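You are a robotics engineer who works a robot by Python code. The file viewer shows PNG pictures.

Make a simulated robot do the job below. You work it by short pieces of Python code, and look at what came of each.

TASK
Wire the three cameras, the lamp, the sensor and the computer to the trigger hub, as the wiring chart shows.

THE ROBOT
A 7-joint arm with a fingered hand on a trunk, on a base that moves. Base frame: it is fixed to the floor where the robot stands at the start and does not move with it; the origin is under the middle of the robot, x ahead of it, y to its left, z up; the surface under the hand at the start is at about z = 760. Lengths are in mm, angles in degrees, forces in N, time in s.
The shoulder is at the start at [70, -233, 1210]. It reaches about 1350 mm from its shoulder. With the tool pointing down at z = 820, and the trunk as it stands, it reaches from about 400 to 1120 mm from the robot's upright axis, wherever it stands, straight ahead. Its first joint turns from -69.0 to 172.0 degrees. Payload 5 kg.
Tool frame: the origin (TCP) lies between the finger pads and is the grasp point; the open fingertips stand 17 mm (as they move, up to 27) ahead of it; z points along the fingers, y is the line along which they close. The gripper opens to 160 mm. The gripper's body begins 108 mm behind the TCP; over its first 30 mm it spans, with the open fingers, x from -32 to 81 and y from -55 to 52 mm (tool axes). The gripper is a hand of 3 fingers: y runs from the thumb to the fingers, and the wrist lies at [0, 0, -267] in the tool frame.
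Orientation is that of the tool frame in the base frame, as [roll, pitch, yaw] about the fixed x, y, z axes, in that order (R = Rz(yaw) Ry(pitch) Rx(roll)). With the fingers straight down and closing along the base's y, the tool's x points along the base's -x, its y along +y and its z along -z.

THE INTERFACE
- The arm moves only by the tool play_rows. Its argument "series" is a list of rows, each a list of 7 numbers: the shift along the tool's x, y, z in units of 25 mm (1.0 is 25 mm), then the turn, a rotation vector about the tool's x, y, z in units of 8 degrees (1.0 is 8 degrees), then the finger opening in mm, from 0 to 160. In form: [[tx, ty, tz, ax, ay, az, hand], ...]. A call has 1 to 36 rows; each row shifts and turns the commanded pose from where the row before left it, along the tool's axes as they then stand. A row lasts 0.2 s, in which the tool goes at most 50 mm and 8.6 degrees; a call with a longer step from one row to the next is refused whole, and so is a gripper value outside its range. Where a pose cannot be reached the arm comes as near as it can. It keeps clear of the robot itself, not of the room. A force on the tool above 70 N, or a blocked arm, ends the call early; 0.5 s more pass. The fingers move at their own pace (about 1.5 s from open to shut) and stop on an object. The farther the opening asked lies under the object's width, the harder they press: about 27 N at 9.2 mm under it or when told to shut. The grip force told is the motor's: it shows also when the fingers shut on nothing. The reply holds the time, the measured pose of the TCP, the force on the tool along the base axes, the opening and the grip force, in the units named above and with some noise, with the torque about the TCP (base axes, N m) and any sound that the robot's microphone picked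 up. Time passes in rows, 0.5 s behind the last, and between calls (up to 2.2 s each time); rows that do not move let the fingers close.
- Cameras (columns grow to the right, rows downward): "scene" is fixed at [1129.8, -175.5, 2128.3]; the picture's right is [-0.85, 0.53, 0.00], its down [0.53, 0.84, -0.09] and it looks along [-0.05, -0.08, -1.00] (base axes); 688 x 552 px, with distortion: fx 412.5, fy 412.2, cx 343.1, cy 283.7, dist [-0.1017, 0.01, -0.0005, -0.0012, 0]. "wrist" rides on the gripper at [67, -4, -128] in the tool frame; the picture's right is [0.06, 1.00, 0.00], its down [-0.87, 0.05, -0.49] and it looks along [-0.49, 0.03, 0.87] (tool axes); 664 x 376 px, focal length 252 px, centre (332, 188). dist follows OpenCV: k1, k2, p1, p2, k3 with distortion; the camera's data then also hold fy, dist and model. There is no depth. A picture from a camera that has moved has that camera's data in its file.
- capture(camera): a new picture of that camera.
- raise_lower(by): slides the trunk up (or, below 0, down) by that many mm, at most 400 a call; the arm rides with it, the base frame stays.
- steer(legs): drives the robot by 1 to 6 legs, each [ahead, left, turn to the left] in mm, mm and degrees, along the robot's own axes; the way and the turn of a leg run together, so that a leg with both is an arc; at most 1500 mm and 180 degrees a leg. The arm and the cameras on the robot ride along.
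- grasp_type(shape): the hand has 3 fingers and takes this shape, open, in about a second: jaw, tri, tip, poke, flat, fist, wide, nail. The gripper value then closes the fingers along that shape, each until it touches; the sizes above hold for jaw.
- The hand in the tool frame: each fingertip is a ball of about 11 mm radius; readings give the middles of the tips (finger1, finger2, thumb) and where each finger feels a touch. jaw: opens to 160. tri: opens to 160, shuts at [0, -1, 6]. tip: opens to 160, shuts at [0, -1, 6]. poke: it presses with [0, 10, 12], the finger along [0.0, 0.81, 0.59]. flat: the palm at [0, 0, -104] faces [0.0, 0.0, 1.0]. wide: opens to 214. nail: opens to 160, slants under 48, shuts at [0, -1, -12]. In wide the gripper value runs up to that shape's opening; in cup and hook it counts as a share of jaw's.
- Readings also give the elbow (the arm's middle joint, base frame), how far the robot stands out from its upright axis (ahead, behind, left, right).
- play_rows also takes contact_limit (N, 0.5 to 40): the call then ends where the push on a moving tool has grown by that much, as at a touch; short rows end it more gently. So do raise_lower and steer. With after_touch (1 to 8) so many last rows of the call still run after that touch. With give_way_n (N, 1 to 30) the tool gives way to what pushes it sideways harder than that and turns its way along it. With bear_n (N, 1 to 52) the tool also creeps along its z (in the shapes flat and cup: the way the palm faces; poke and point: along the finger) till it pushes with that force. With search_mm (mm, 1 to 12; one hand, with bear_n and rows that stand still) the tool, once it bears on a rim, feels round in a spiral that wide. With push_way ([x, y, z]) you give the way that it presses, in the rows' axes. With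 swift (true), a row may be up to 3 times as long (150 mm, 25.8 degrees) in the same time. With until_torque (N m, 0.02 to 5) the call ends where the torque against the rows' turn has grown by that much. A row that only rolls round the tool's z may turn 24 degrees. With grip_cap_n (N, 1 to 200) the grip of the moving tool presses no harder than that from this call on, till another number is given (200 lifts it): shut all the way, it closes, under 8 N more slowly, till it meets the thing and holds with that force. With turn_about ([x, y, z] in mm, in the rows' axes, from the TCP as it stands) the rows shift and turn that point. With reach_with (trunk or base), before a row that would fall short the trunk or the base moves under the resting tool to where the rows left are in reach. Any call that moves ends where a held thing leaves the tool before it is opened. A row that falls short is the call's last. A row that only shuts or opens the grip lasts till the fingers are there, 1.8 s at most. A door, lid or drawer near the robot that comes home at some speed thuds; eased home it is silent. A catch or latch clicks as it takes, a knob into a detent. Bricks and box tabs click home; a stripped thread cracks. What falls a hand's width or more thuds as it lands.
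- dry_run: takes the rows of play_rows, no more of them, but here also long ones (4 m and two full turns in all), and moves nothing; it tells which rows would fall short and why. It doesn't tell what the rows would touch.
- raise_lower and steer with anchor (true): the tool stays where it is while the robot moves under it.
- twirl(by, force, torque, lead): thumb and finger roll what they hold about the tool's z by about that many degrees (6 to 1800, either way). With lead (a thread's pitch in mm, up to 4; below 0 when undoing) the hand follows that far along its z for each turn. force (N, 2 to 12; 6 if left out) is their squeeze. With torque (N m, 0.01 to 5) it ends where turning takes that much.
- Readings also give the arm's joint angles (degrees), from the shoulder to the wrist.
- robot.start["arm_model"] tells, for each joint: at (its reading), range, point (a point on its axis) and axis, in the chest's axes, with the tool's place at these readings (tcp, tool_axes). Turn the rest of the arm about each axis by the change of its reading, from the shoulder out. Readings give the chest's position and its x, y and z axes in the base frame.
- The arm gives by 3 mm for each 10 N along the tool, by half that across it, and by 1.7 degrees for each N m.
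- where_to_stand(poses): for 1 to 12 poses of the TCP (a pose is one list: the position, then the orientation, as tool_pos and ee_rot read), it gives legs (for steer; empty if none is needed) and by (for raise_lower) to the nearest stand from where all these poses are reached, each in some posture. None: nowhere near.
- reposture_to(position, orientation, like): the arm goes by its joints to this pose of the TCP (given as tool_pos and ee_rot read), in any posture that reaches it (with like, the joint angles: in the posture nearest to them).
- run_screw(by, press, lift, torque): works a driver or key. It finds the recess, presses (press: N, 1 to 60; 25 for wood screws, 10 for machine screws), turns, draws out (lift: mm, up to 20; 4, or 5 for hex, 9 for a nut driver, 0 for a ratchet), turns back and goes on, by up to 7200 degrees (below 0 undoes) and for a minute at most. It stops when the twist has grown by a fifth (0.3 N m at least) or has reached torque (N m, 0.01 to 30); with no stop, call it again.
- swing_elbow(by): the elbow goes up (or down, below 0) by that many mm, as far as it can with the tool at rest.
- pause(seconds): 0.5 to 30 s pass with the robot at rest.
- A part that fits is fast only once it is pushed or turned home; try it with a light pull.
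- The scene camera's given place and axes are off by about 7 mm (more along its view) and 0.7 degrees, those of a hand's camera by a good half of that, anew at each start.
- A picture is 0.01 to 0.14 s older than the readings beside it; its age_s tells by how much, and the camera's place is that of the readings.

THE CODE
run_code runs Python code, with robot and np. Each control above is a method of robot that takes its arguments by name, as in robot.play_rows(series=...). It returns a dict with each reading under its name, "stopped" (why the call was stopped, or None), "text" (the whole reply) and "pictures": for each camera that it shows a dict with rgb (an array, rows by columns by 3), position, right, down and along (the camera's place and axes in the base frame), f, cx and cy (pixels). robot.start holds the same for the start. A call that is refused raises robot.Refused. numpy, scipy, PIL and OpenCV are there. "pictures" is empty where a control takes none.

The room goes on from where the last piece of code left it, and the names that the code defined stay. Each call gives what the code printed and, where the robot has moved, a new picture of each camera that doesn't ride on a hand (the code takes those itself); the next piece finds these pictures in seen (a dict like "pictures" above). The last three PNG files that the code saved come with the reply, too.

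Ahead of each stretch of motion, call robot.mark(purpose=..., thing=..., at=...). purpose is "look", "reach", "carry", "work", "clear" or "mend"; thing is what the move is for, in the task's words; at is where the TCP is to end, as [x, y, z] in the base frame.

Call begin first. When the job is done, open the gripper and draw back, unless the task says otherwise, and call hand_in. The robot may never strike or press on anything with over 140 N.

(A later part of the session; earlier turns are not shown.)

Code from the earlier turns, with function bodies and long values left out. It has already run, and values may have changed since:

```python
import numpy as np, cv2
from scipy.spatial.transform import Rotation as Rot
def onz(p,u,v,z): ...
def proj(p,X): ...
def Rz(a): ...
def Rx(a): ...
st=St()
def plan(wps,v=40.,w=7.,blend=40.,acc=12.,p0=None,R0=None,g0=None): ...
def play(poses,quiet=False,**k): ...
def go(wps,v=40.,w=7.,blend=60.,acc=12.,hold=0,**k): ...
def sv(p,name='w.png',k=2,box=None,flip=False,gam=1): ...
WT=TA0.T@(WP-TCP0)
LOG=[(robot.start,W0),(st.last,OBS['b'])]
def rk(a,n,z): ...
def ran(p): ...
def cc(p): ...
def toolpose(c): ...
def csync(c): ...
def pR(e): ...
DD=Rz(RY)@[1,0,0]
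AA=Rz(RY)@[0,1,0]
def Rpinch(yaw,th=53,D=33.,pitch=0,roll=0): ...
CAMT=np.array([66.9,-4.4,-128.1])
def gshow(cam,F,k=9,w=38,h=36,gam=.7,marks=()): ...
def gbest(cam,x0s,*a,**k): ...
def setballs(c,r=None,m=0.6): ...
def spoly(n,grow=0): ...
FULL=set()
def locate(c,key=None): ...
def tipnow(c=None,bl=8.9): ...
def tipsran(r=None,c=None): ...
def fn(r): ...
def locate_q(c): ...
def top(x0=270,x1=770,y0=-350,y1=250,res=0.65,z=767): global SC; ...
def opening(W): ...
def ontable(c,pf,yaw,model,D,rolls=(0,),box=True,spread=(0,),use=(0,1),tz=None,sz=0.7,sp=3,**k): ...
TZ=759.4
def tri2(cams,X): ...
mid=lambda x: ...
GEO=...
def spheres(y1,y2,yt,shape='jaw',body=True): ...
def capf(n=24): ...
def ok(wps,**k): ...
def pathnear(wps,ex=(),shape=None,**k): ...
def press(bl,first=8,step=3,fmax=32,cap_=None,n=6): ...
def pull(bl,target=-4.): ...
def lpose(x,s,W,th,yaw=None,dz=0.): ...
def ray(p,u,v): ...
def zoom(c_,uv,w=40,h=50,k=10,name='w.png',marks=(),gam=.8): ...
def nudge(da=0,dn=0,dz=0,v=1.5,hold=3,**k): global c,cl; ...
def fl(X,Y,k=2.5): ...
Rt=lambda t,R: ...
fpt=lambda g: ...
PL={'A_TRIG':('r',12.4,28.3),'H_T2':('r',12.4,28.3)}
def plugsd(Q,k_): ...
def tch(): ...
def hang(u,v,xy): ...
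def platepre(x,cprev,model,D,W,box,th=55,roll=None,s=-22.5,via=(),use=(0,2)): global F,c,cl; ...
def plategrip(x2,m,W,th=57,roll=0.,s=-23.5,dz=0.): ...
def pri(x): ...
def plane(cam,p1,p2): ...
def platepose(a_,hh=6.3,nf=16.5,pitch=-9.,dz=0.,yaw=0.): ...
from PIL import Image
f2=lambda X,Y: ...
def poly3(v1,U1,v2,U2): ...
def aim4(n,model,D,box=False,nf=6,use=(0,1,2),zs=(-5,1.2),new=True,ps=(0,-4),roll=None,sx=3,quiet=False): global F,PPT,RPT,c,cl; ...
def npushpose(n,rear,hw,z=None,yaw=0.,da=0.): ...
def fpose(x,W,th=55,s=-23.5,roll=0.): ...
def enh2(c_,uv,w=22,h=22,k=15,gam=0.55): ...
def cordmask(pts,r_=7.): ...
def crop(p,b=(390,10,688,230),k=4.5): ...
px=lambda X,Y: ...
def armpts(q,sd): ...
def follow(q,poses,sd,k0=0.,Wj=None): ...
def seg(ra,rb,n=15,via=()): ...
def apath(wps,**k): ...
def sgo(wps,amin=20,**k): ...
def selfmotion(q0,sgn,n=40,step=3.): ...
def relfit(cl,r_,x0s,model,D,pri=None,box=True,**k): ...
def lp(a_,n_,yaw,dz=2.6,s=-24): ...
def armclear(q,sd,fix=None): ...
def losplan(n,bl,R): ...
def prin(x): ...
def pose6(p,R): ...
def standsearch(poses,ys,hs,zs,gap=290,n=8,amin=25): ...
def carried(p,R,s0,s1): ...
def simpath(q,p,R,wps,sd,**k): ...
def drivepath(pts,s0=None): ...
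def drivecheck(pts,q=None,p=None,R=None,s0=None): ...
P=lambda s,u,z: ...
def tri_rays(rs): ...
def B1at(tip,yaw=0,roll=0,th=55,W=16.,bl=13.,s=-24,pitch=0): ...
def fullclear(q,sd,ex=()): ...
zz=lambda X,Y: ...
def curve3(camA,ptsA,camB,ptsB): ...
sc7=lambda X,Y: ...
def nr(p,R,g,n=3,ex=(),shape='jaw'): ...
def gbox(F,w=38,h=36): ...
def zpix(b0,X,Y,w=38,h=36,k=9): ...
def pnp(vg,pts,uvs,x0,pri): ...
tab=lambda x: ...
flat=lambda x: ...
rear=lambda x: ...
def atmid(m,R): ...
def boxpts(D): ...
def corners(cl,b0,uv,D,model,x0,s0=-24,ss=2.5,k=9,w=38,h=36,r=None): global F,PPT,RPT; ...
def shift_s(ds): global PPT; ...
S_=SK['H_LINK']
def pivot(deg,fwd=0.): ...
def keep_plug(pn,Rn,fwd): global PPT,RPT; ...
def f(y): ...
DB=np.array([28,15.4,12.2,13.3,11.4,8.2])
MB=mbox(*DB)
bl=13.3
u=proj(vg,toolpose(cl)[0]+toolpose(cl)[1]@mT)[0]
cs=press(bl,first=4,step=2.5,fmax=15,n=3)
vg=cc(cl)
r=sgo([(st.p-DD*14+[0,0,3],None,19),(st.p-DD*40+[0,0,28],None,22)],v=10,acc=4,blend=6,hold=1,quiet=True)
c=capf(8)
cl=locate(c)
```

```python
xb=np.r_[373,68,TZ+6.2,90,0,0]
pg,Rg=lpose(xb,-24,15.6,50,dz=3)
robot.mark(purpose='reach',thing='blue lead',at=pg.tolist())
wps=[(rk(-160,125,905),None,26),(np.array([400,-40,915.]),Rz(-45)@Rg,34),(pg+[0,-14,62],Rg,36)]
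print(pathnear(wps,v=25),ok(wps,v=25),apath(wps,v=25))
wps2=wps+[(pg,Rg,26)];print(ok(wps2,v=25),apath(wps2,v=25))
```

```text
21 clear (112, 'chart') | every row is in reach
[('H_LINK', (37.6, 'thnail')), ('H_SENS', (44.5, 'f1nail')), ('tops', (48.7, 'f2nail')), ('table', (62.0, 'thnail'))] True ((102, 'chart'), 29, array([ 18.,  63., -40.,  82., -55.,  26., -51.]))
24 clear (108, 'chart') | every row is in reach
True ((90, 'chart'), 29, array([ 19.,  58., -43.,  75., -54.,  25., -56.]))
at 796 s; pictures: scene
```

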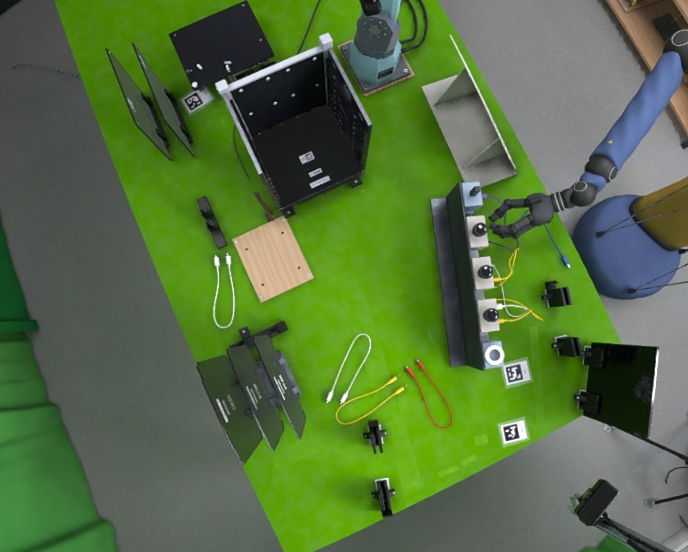

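```python
r=sgo(wps,v=25,acc=6,hold=2);print(r['joint angles'])
c=capf(12);LOG.append((st.last,c));sv(c,'w.png',2,flip=True);c0=c
F=ontable(c,xb[:3],90,MB,DB,rolls=(0,),spread=(-5,0,5),use=(0,2),sp=1,sz=.3)
```

```text
23 clear (112, 'chart') | every row is in reach
arm ((102, 'chart'), 29, array([ 18.,  63., -40.,  82., -55.,  26., -51.]))
t 802.2 pos [374.7, 30.7, 845.7] rot [153.6, 44.5, -123.7] F [-0.4, 0.0, 0.5] M [0.01, -0.03, 0.0] w 35.4 gf 0.0 stop None
[18.1, 62.6, -40.1, 82.4, -54.5, 25.4, -51.0]
sc 42 [368.68  67.69 767.08  88.76  -1.97   5.54] sd [0.07 0.43 0.43 0.25 0.65 0.82] ran [-19.83 333.62 767.08]
at 802 s; pictures: scene, w.png, f.png
```

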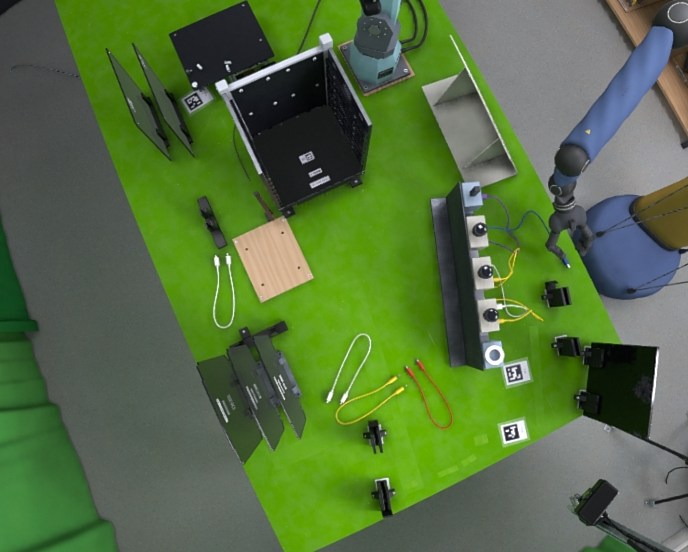

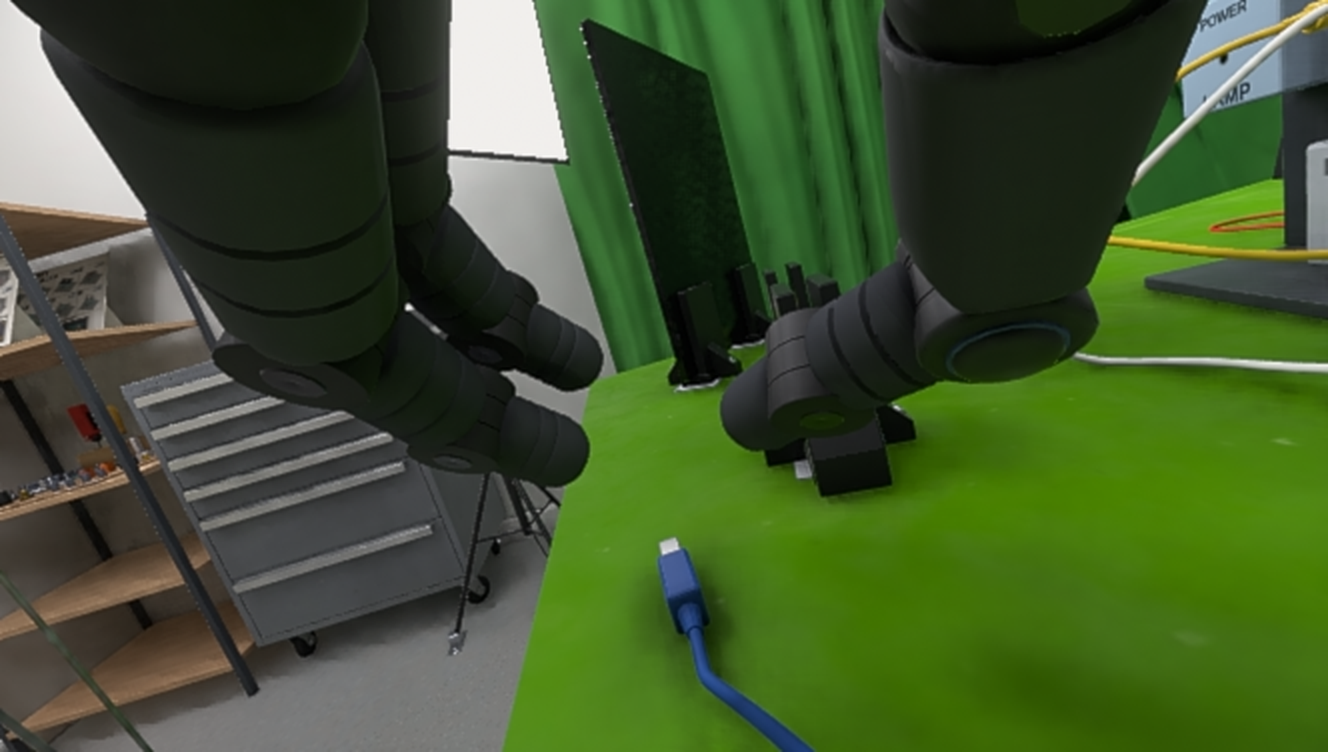

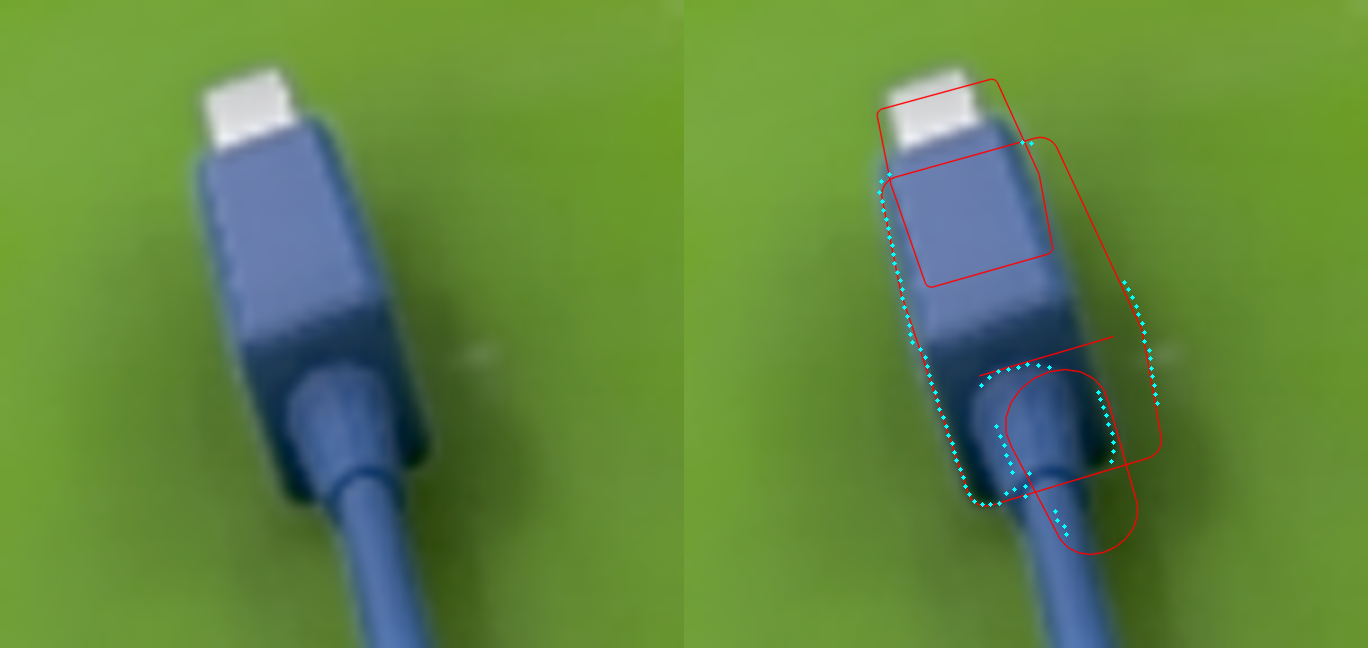

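```python
F=ontable(c0,[367,72,0],88,MB,DB,rolls=(90,),spread=(-3,0,3),use=(0,2),sp=1,sz=.3);xb=F['x'].copy();xb[4:]=0
pg,Rg=lpose(xb,-20,12.2,50,dz=2.6);g=opening(12.2)+4
r=sgo([(pg+[0,0,22],Rg,g+3),(pg+[0,0,3],Rg,g),(pg,Rg,g)],v=12,acc=4,blend=3,hold=1,quiet=True);print(r['stopped'],r['wrist_force'],r.get('touch'))
if not r['stopped']:
    r=play([(st.p,st.R,0.)]*2,grip_cap_n=5,quiet=True);print(r['wrist_force'],r['finger_force'],r['fingertips'],r.get('touch'))
c=capf(10);sv(c,'w.png',2,flip=True);vg=cc(c)
Image.fromarray(zoom(vg,u,w=38,h=36,k=9,name=None,gam=.55)).save('f2.png')
```

```text
sc 86 [367.91  69.36 767.06  85.8    0.69  89.79] sd [0.1  0.43 0.25 0.23 0.36 0.54] ran [-18.67 335.05 767.06]
8 clear (112, 'chart') | every row is in reach
arm ((101, 'chart'), 29, array([ 15.,  58., -40.,  79., -50.,  23., -48.]))
None [0.4, -0.2, 1.1] [None, None, [7.3, -24.9, 17.5]]
[-0.1, 0.7, -0.8] 4.8 [[14.6, 15.5, 6.6], [-16.0, 8.2, 5.0], [0.0, -11.5, 3.5]] [[11.0, 7.9, 6.3], None, [4.8, -3.0, 5.6]]
at 806 s; pictures: scene, f.png, w.png, f2.png
```

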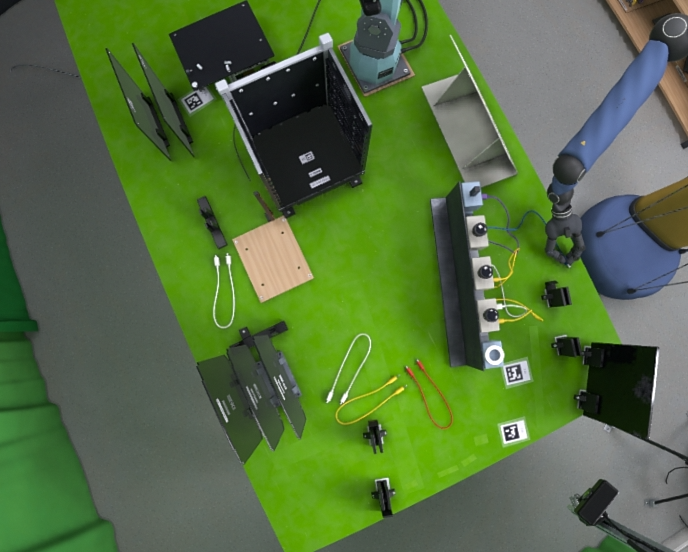

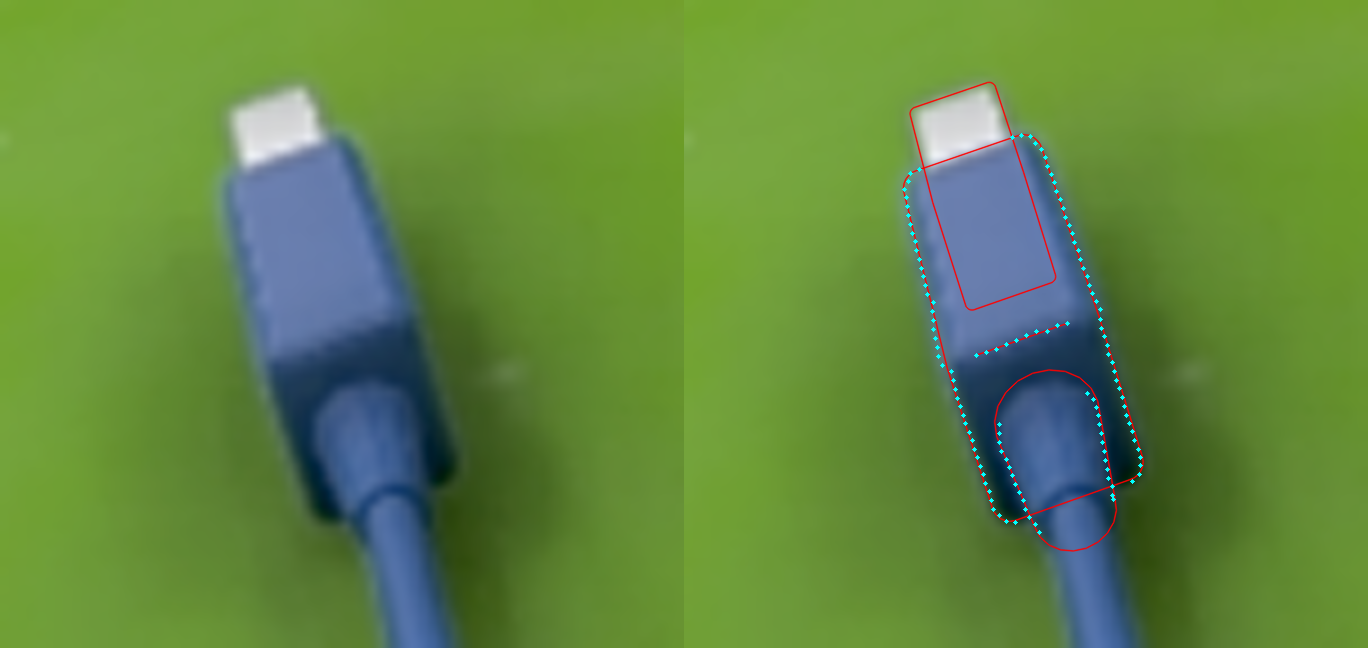

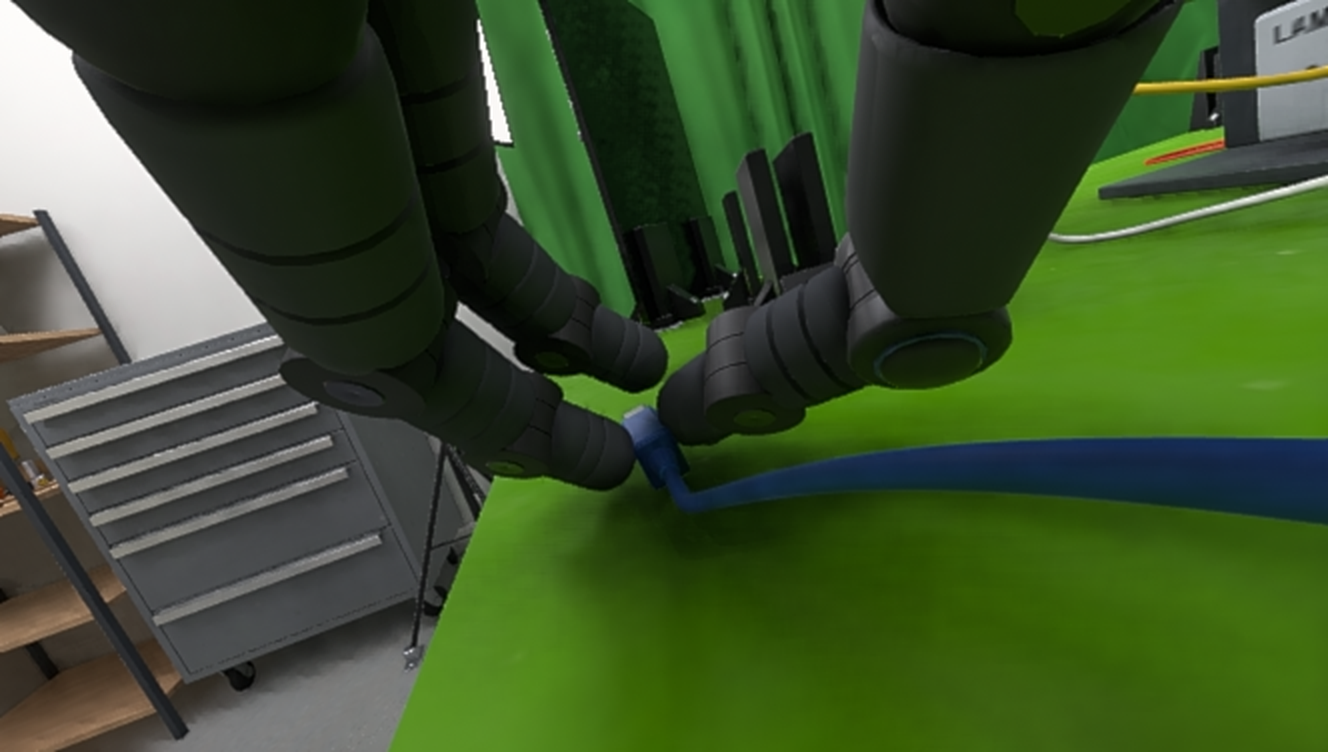

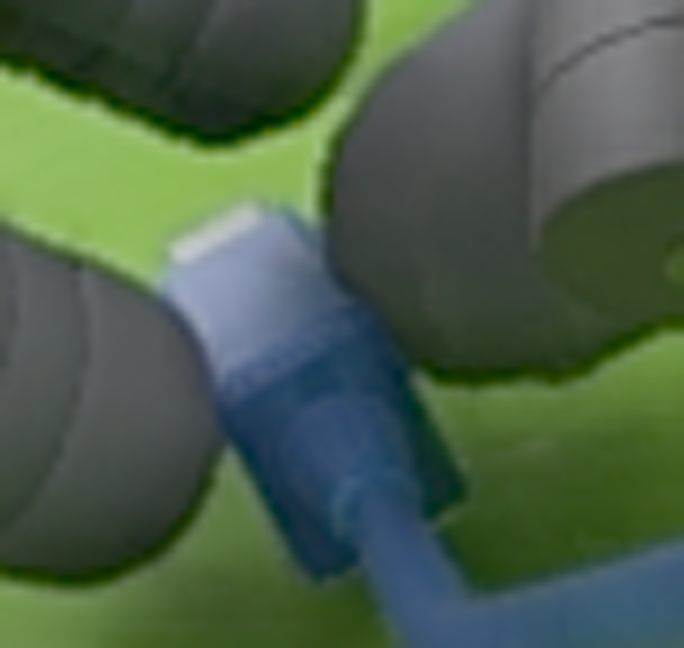

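```python
def edged(P): 
    P=np.atleast_2d(P);dx=(305+.115*P[:,1]-P[:,0])/1.0066;dz=P[:,2]-TZ
    return np.hypot(np.maximum(dx,0),np.maximum(dz,0))+np.minimum(np.maximum(dx,dz),0)
def edgeclear(poses):
    o=[]
    for p,R,g in poses:
        S,lab=spheres(max(g,12)/2+10.5,max(g,12)/2+10.5,-max(g,12)/2-11);d=edged(p+S[:,:3]@R.T)-S[:,3];o.append((round(float(d.min()),1),lab[int(d.argmin())]))
    return min(o)
def hp(m,yaw,pitch,th=55,W=15.4,roll=0.):
    """hand pose with the pinch middle at m, for a plug of that heading and nose-down pitch"""
    R=pR([yaw,pitch,roll])@Rpinch(0,th,W+20.5);return np.array(m,float)-R@np.array([7.5,0,5.6]),R
w1=[hp([355,40,792],88,0,50,12.2)+(0,),hp([262,-20,795],92,10,50,12.2)+(0,),hp([222,-85,735],100,45,50,12.2,roll=-10)+(0,),hp([222,-110,680],110,65,50,12.2,roll=-15)+(0,)]
print(edgeclear(plan(w1,v=15)[3:]),ok(w1,v=15),apath(w1,v=15))
for yw in(140,155,173):
    w2=w1+[hp([200,-120,680],yw-15,80)+(40,),hp([268,-135,618],yw,90)+(26,)]
    print(yw,ok(w2,v=30),apath(w2,v=30),edgeclear([w2[-1]]))
```

```text
20 clear (114, 'chart') | every row is in reach
(12.3, 'th2.0') True ((103, 'chart'), 31, array([ 10.,  64., -55., 103., -45., -49., -69.]))
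20 clear (115, 'chart') | every row is in reach
140 True ((103, 'chart'), 31, array([  20.,   59.,  -79.,   93.,  -14.,  -64., -102.])) (-10.4, 'th2.0')
22 clear (115, 'chart') | every row is in reach
155 True ((103, 'chart'), 31, array([  17.,   62.,  -81.,   94.,    6.,  -56., -128.])) (-0.7, 'th0.0')
24 clear (115, 'chart') | every row is in reach
173 True ((103, 'chart'), 23, array([  12.,   64.,  -79.,   94.,   15.,  -42., -149.])) (6.1, 'thnail')
at 806 s; pictures: scene
```

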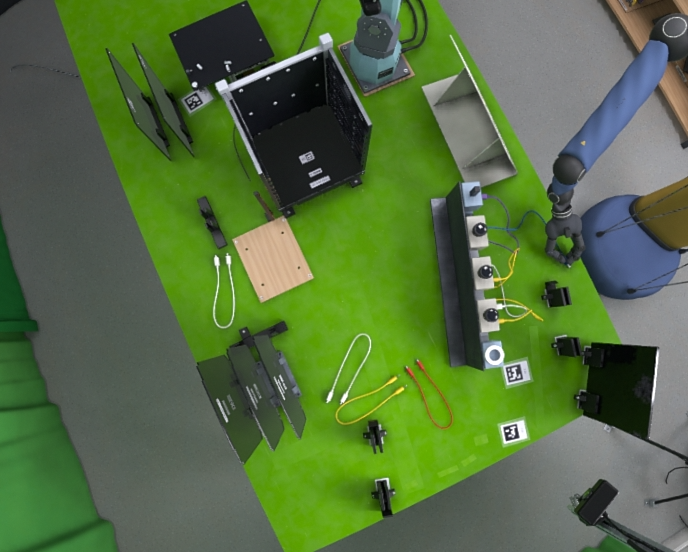

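```python
robot.mark(purpose='carry',thing='blue lead',at=w1[-1][0].tolist())
r=sgo(w1,v=17,acc=5,blend=25,hold=1);print(r['fingertips'],r.get('touch'),r.get('heard'))
c=capf(4);sv(c,'w.png',2,flip=True);top(200,700,-350,250,0.6)
```

```text
20 clear (114, 'chart') | every row is in reach
arm ((102, 'chart'), 31, array([ 10.,  64., -55., 103., -45., -49., -69.]))
t 810.5 pos [221.4, -103.5, 684.4] rot [-169.5, -12.3, -85.9] F [0.1, -0.6, -0.7] M [0.02, 0.03, 0.01] w 1.2 gf 4.6 stop None
[[15.4, 14.5, 7.5], [-16.0, 8.2, 5.0], [0.4, -11.4, 4.7]] [[10.8, 7.5, 7.5], None, [4.9, -4.4, 6.1]] None
at 811 s; pictures: scene, w.png, o.png
```

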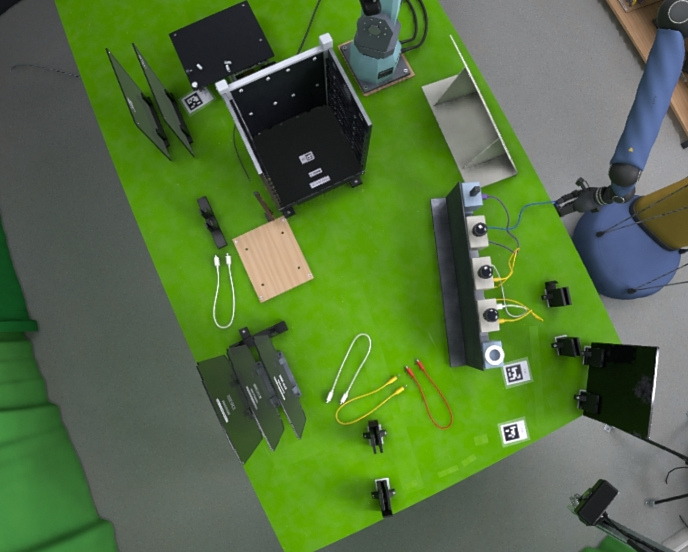

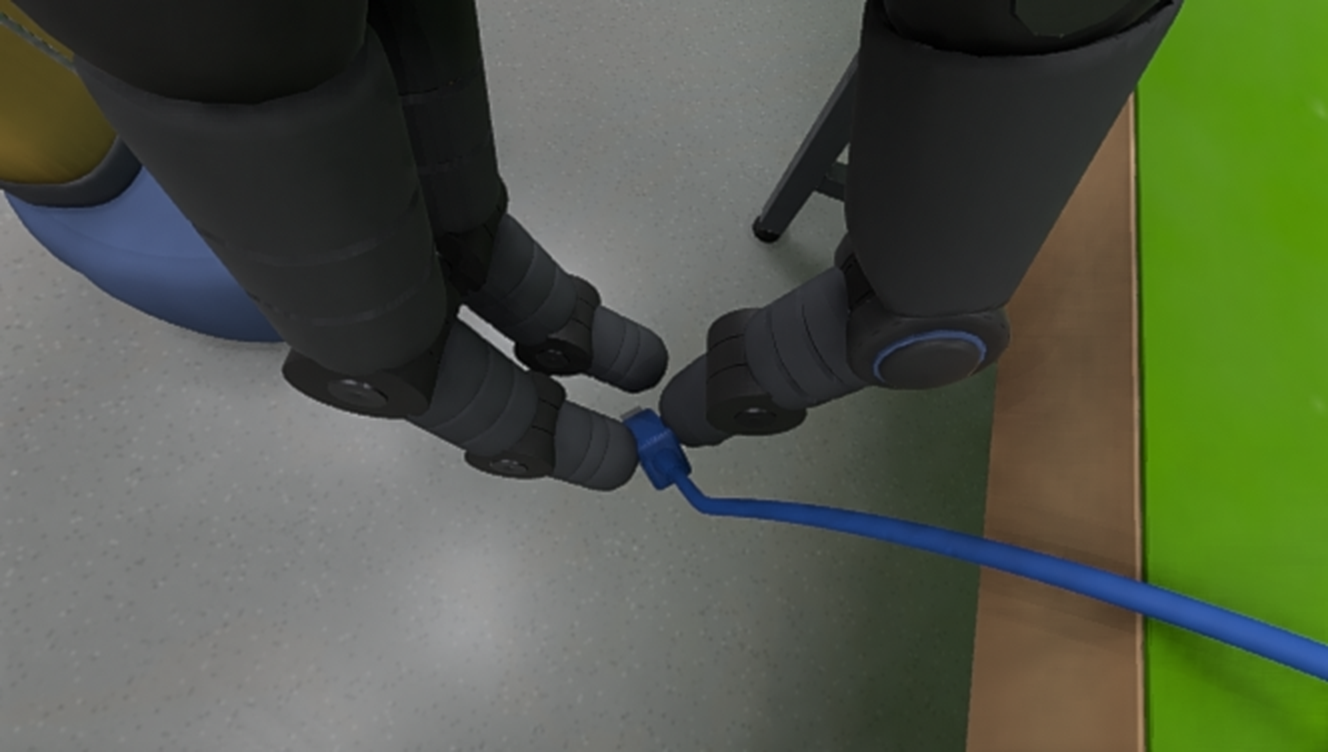

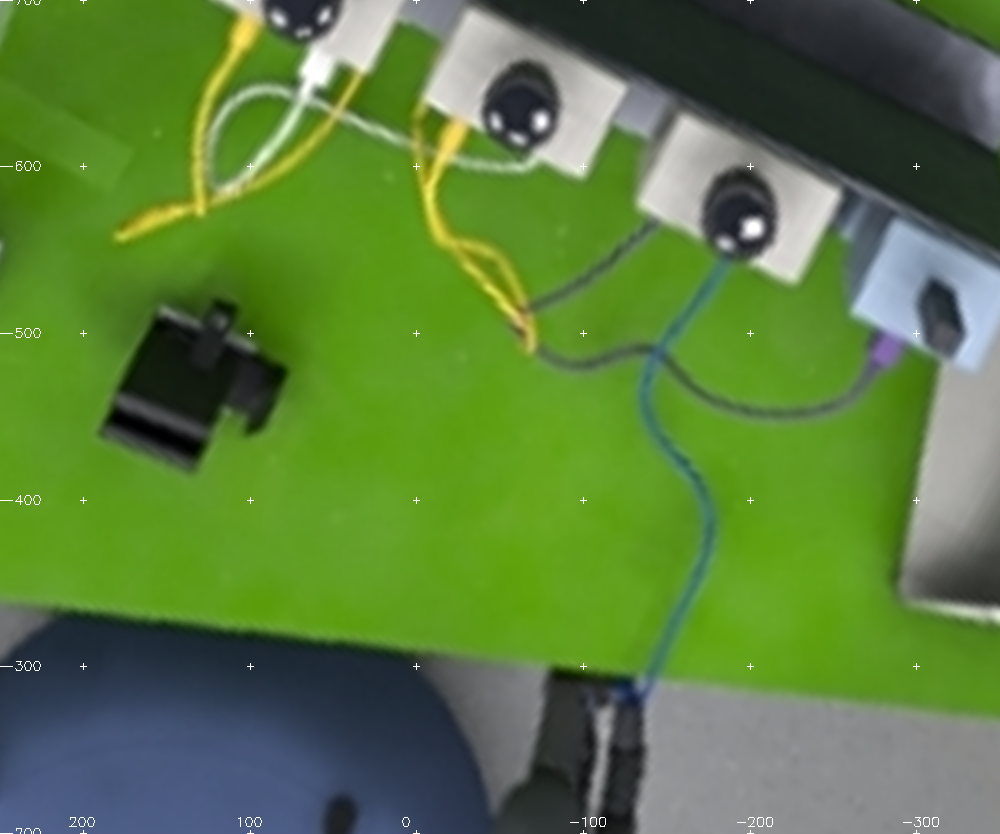

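```python
robot.mark(purpose='reach',thing='blue lead',at=[250,-135,640])
r=play([(st.p,st.R,30.)],quiet=True)
w2=[(st.p+[-22,8,22],None,36),hp([188,-120,715],160,80)+(44,)]
print(edgeclear(plan(w2,v=20)))
r=sgo(w2,v=20,acc=6,blend=15,hold=3);print(r.get('heard'))
c=capf(4);sv(c,'w.png',2,flip=True);c0=c
```

```text
(19.9, 'th2.0')
10 clear (192, 'chart') | every row is in reach
arm ((265, 'chart'), 32, array([   9.,   72.,  -69.,  112.,  -13.,  -55., -120.]))
t 815.4 pos [184.3, -114.4, 718.7] rot [-171.5, -23.8, -46.9] F [-0.3, -0.1, 0.3] M [-0.02, 0.01, -0.01] w 40.0 gf 0.1 stop None
None
at 815 s; pictures: scene, w.png
```

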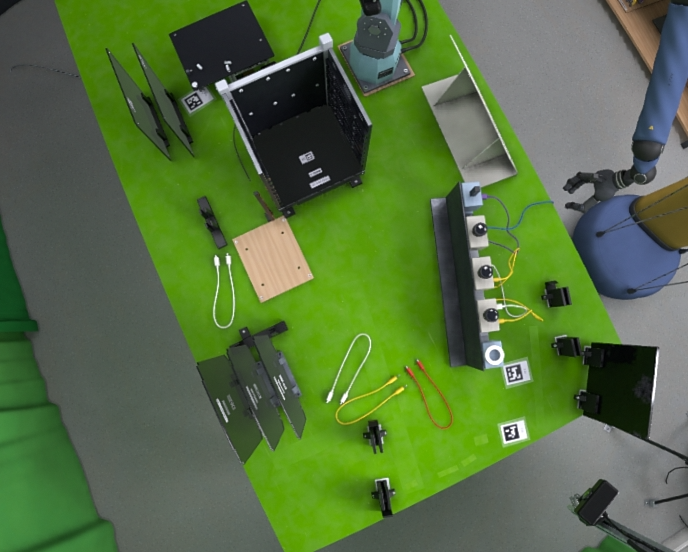

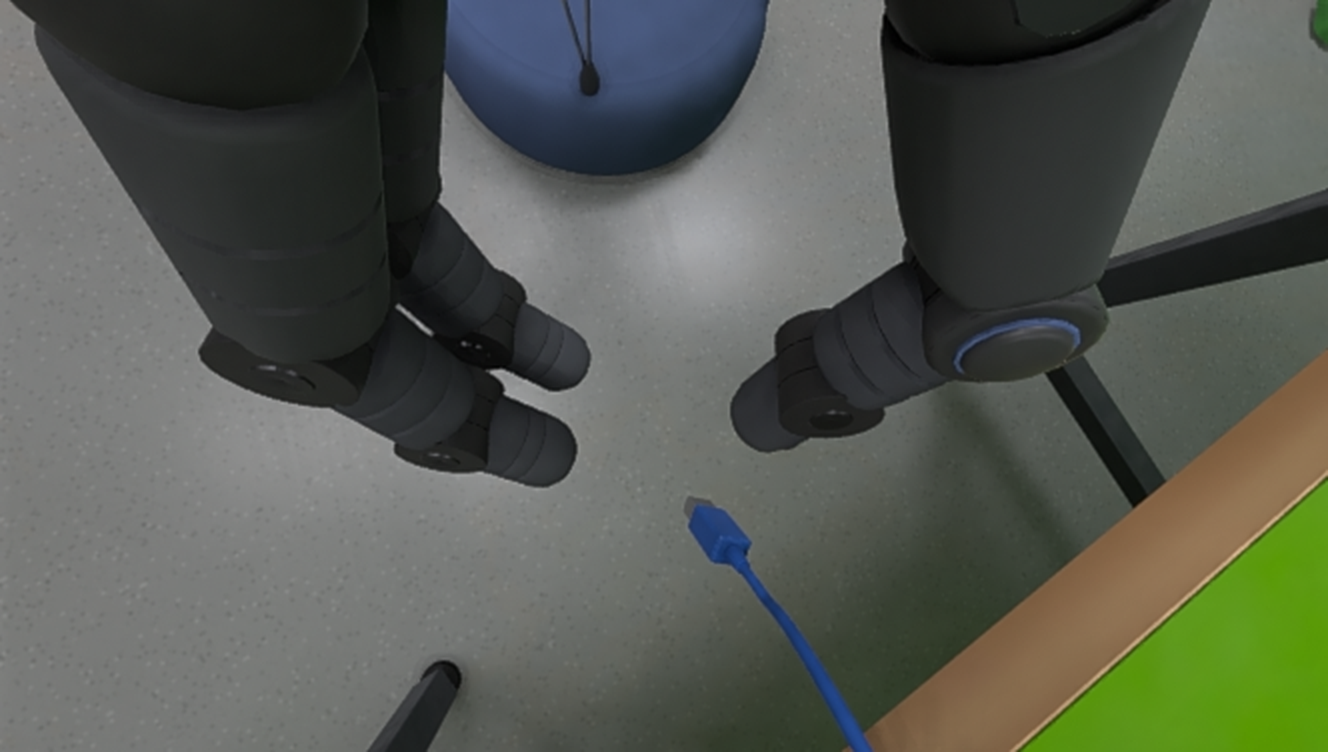

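```python
c=capf(12);c0=c;vg=cc(c);setballs(c)
print('legs',onz(vg,*f2(445,672),0).round())
def hangfit(vg,uv,model,D,dists=(185,200,215),yaws=(165,180),pitches=(55,70),rolls=(-45,-15,15,45,90),box=True,pri=None,**k):
    o,d=ray(vg,*uv);x0s=[]
    for l in dists:
        for yw in yaws:
            for p_ in pitches:
                for ro in rolls: x0s.append(np.r_[o+d*l+pR([yw,p_,0])@[14,0,0],yw,p_,ro])
    F=gbest(vg,x0s,model,D,pri or (lambda x:[0.]),box=box,use=(0,1,2),rngs=(4,3,2,1.5,1.2),**k);x=F['x']
    print('sc %.0f'%F['sc'],x.round(1),'sd',F['sd'],'dist',np.linalg.norm(mid(x)-o).round(1));Image.fromarray(gshow(vg,F)).save('f.png');return F
F=hangfit(vg,f2(720,535),MB,DB)
```

```text
legs [ 325. -575.    0.]
sc 85 [ 243.7 -125.2  632.4  171.9   68.9   47.5] sd [0.32 0.06 1.16 0.5  0.48 0.92] dist 226.8
at 815 s; pictures: f.png
```

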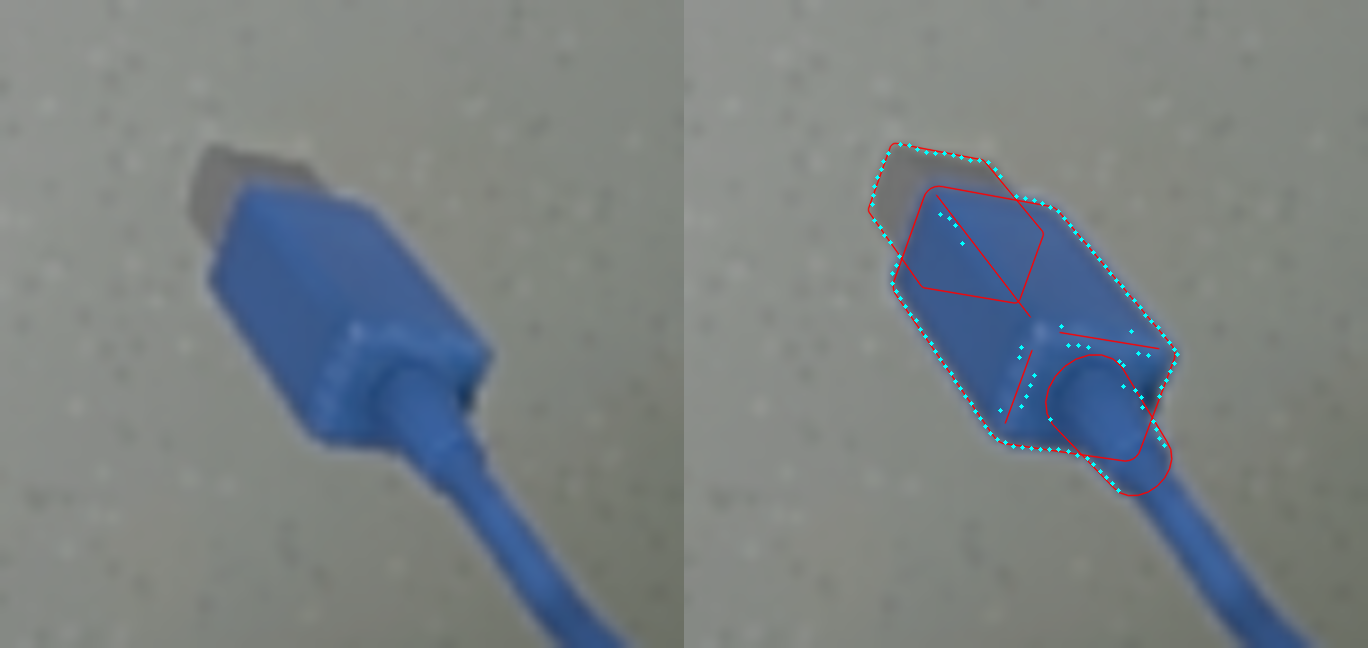

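```python
xh=F['x'].copy()
for dr in(0,-8,-15):
  for th in(50,55,60):
    x_=xh.copy();x_[5]+=dr;p,R=fpose(x_,15.4,th,-24);print(dr,th,edgeclear([(p,R,26)]),(p+R@WT).round(),(p+R@CAMT).round())
print(edged(xh[:3]+pR(xh[3:])@[-24,0,0]))
vg=cc(c0)
for uv in((1015,750),(1327,475),(845,748),(1327,352)):print(uv,onz(vg,*f2(*uv),TZ).round(1),onz(vg,*f2(*uv),TZ-40).round(1))
```

```text
0 50 (-23.4, 'th2.0') [243.  19. 885.] [ 267. -106.  799.]
0 55 (-27.0, 'th2.0') [258.   3. 894.] [ 275. -116.  799.]
0 60 (-30.5, 'th2.0') [273. -13. 902.] [ 282. -127.  798.]
-8 50 (-15.9, 'th2.0') [223.   5. 892.] [ 264. -112.  800.]
-8 55 (-19.9, 'th2.0') [240.  -9. 900.] [ 273. -121.  800.]
-8 60 (-23.9, 'th2.0') [257. -24. 907.] [ 281. -130.  798.]
-15 50 (-9.0, 'th2.0') [207.  -9. 897.] [ 262. -117.  801.]
-15 55 (-13.3, 'th2.0') [226. -22. 905.] [ 272. -125.  800.]
-15 60 (-17.6, 'th2.0') [244. -35. 911.] [ 281. -133.  798.]
[37.97]
(1015, 750) [ 287.1 -110.2  759.4] [ 329.4 -102.   719.4]
(1327, 475) [299.3  -9.8 759.4] [346.4  37.8 719.4]
(845, 748) [ 260.8 -136.6  759.4] [ 292.9 -138.7  719.4]
(1327, 352) [279.3  12.2 759.4] [318.6  68.4 719.4]
at 815 s; pictures: none, as the robot has not moved
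```

```python
def edged(P): 
    P=np.atleast_2d(P);dx=(301+.115*P[:,1]-P[:,0])/1.0066;dz=np.abs(P[:,2]-(TZ-19.5))-19.5
    return np.hypot(np.maximum(dx,0),np.maximum(dz,0))+np.minimum(np.maximum(dx,dz),0)
for dr in(0,-10,-20):
    x_=xh.copy();x_[5]+=dr
    print(dr,[(th,edgeclear([fpose(x_,15.4,th,-24)+(24,)])) for th in(35,40,45,50,55)])
```

```text
0 [(35, (3.2, 'th2.5')), (40, (-2.8, 'th2.5')), (45, (-8.5, 'th2.5')), (50, (-12.7, 'th2.5')), (55, (-15.4, 'th2.75'))]
-10 [(35, (9.3, 'th2.25')), (40, (4.1, 'th2.25')), (45, (-0.5, 'th2.25')), (50, (-4.7, 'th2.5')), (55, (-10.5, 'th2.5'))]
-20 [(35, (14.8, 'th2.0')), (40, (10.8, 'th2.0')), (45, (5.9, 'th2.25')), (50, (0.4, 'th2.25')), (55, (-4.8, 'th2.25'))]
at 815 s; pictures: none, as the robot has not moved
```

```python
m_=xh[:3]+pR(xh[3:])@[-24,0,0];Rp0=pR(xh[3:]);eax=np.array([0.12,1,0]);eax/=np.linalg.norm(eax)
def leanpose(m,Rp,lean,dr,th,W=15.4):
    Q=Rot.from_rotvec(-eax*np.radians(lean)).as_matrix();R=Q@Rp@Rx(dr)@Rpinch(0,th,W+20.5);return m-R@np.array([7.5,0,5.6]),R
for lean in(0,6,10,14):
    print(lean,[(dr,th,edgeclear([leanpose(m_,Rp0,lean,dr,th)+(24,)])[0]) for dr in(-5,-12,-18) for th in(52,57)])
p,R=leanpose(m_,Rp0,10,-12,57);print(p,(p+R@WT).round(),(p+R@CAMT).round(),(Rp0.T@R@np.array([15,29,1.6])/32.7).round(2),np.degrees(np.arccos((Rp0.T@R)[0,2])))
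```

```text
0 [(-5, 52, -12.2), (-5, 57, -16.8), (-12, 52, -5.1), (-12, 57, -10.9), (-18, 52, -3.1), (-18, 57, -7.3)]
6 [(-5, 52, -6.3), (-5, 57, -10.5), (-12, 52, -3.4), (-12, 57, -8.0), (-18, 52, 1.8), (-18, 57, -3.6)]
10 [(-5, 52, -5.9), (-5, 57, -9.9), (-12, 52, -0.1), (-12, 57, -5.2), (-18, 52, 3.8), (-18, 57, 0.5)]
14 [(-5, 52, -3.1), (-5, 57, -7.8), (-12, 52, 1.7), (-12, 57, -1.1), (-18, 52, 5.4), (-18, 57, 1.5)]
[ 248.53 -118.05  656.67] [196. -17. 898.] [ 250. -123.  801.] [ 0.08  0.96 -0.25] 41.07640349656288
at 815 s; pictures: none, as the robot has not moved
```

```python
pg,Rg=leanpose(m_,Rp0,6,-18,53)
w2=[(pg-Rg[:,2]*28,Rg,27)]
print(edgeclear(plan(w2,v=15)))
r=sgo(w2,v=15,acc=5,hold=3);print(r['fingertips'],r.get('touch'))
c=capf(12);sv(c,'w.png',2,flip=True);vg=cc(c);setballs(c)
F=gbest(vg,[xh+np.r_[0,0,dz,0,0,0] for dz in(-5,0,5)],MB,DB,lambda x:[0.],box=True,use=(0,1,2),rngs=(4,3,2,1.5,1.2));x=F['x'];print(F['sc'],x,F['sd'])
print('tri',tri2([cc(c0),vg],[mid(xh),mid(x)]),mid(xh),mid(x));Image.fromarray(gshow(vg,F)).save('f.png')
```

```text
(-0.2, 'th2.0')
7 clear (192, 'chart') | every row is in reach
arm ((250, 'holder1'), 30, array([ 14.,  59., -57.,  99., -54., -61., -88.]))
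t 817.9 pos [239.0, -109.5, 683.7] rot [-178.1, -25.9, -60.2] F [-9.7, -1.9, 1.3] M [0.11, -0.56, 0.41] w 24.7 gf 0.0 stop None
[[14.8, 25.3, 6.8], [-14.8, 24.5, 7.4], [-0.7, -24.7, 4.8]] [None, None, [7.9, -70.2, -46.7]]
77.69941928676135 [ 240.81 -123.87  636.74  172.84   69.38   49.24] [0.07 0.07 0.67 0.46 0.28 0.68]
tri [ 245.95 -125.18  652.79] [ 248.68 -125.93  645.49] [ 245.7  -124.48  649.85]
at 818 s; pictures: scene, w.png, f.png
```

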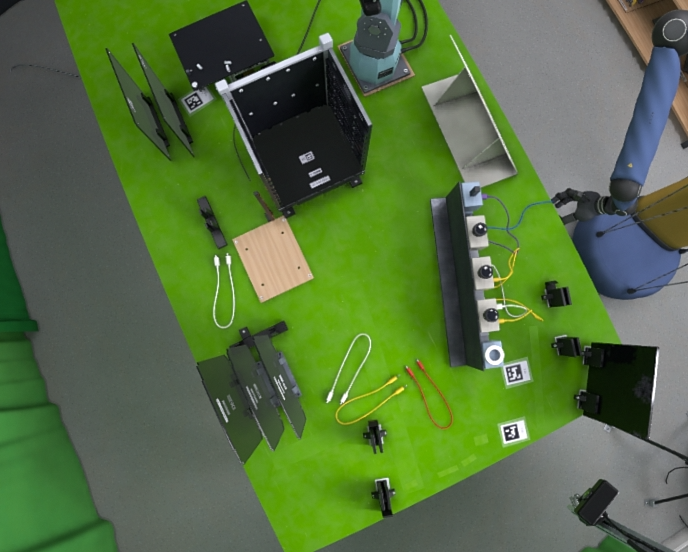

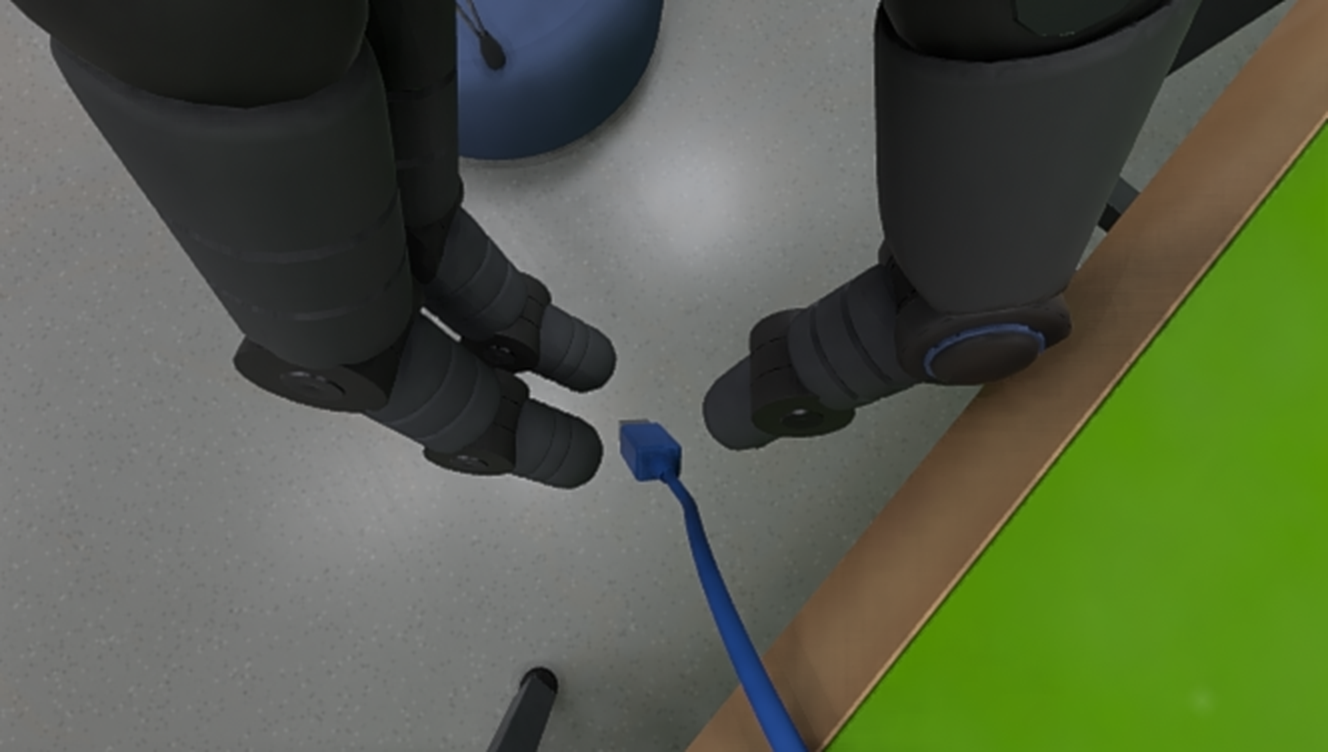

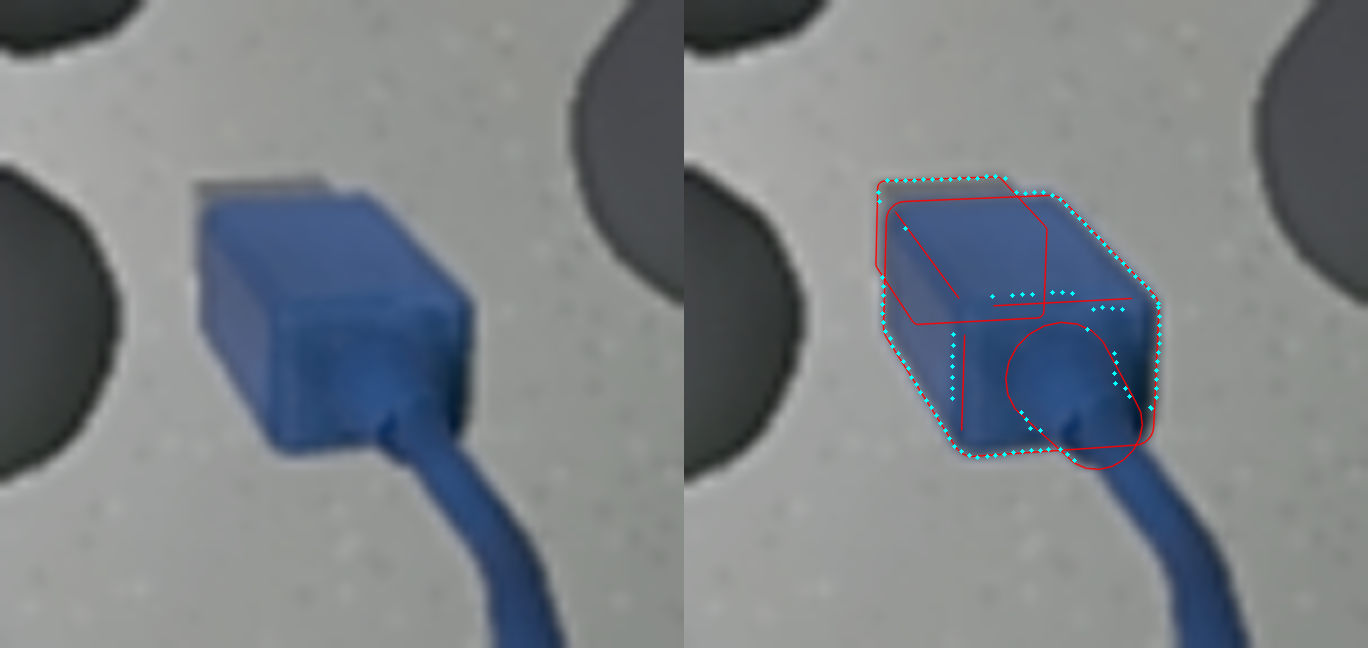

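```python
pT,RT=toolpose(c);X=pT+RT@np.array(st.last['touch'][2]);print(X,edged(X),GEO['jaw'])
S,lab=spheres(25,25,-24.7);d=edged(pT+S[:,:3]@RT.T)-S[:,3];i=d.argmin();print(lab[i],S[i],d[i])
xh=F['x'].copy();xh[2]+=1.5
robot.mark(purpose='mend',thing='blue lead',at=(st.p+[-10,1,0]).tolist())
r=go([(st.p+[-10,1,0],None,None)],v=6,acc=6,hold=2);print(r.get('touch'))
c=capf(12);vg=cc(c);setballs(c);csync(c)
F=gbest(vg,[xh+np.r_[dx,0,0,0,0,0] for dx in(-3,0,3)],MB,DB,lambda x:[0.],box=True,use=(0,1,2),rngs=(4,3,2,1.5,1.2));x=F['x'];print(F['sc'],x,F['sd'])
```

```text
[290.72 -61.31 732.07] [3.21] {'f': [(21, 6), (41.9, -10.6), (57, -50), (36, -104)], 't': [(-21.5, 5), (-34.3, -16), (-58, -53), (-36, -104)]}
th2.0 [  0.   -59.54 -53.    13.5 ] 4.213994110272768
t 819.0 pos [234.1, -108.8, 681.9] rot [-178.8, -25.6, -60.6] F [-0.7, -0.6, -0.3] M [0.01, 0.0, -0.01] w 25.8 gf 0.0 stop None
None
79.64215648459964 [ 241.36 -124.8   635.49  172.56   69.32   47.53] [0.07 0.07 0.64 0.48 0.28 0.69]
at 819 s; pictures: scene
```

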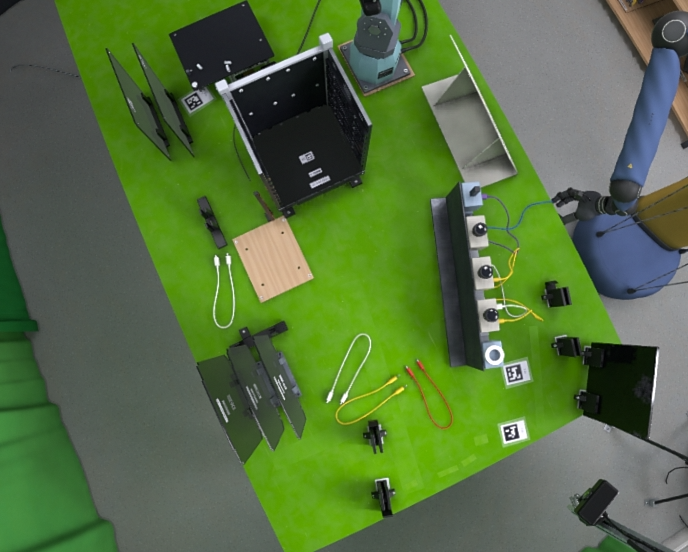

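```python
def edged(P): 
    P=np.atleast_2d(P);dx=(296.8+.115*P[:,1]-P[:,0])/1.0066;dz=np.abs(P[:,2]-(TZ-19.5))-19.5
    return np.hypot(np.maximum(dx,0),np.maximum(dz,0))+np.minimum(np.maximum(dx,dz),0)
xh=F['x'].copy();xh[2]+=1.5;m_=xh[:3]+pR(xh[3:])@[-24,0,0];Rp0=pR(xh[3:]);res=[]
for lean in(0,5,10,15):
  for dr in(-10,-15,-20,-25):
    for th in(48,52,56):
      for d in(0,3,6,9):
        p,R=leanpose(m_,Rp0,lean,dr,th);g=20+2*d;p=p+R@[0,d,0];cl_=edgeclear([(p,R,g)])[0]
        uu=Rp0.T@R@np.array([15,32,1.6])/35.4;zz=Rp0.T@R[:,2]
        if cl_>=1.5: res.append((round(abs(np.degrees(np.arctan2(uu[2],uu[1])))+abs(np.degrees(np.arcsin(uu[0])))*.7+d*.8+.6*abs(np.degrees(np.arccos(zz[0]))-36),1),lean,dr,th,d,cl_,uu.round(2).tolist(),round(90-np.degrees(np.arccos(zz[0])))))
for r_ in sorted(res)[:10]:print(r_)
```

```text
(np.float64(26.5), 0, -20, 48, 3, 2.2, [-0.0, 0.94, -0.35], 48)
(np.float64(27.9), 10, -15, 48, 0, 1.8, [0.09, 0.96, -0.27], 40)
(np.float64(28.0), 5, -15, 48, 6, 2.2, [0.04, 0.96, -0.27], 44)
(np.float64(28.1), 5, -20, 48, 0, 2.9, [0.04, 0.94, -0.35], 44)
(np.float64(28.9), 0, -20, 48, 6, 2.9, [-0.0, 0.94, -0.35], 48)
(np.float64(29.1), 0, -25, 48, 0, 3.5, [-0.0, 0.9, -0.43], 48)
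(np.float64(30.3), 10, -20, 52, 0, 2.0, [0.08, 0.93, -0.35], 43)
(np.float64(30.3), 10, -15, 48, 3, 2.9, [0.09, 0.96, -0.27], 40)
(np.float64(30.4), 5, -15, 48, 9, 3.0, [0.04, 0.96, -0.27], 44)
(np.float64(30.4), 10, -10, 48, 9, 2.0, [0.1, 0.98, -0.19], 40)
at 819 s; pictures: none, as the robot has not moved
```

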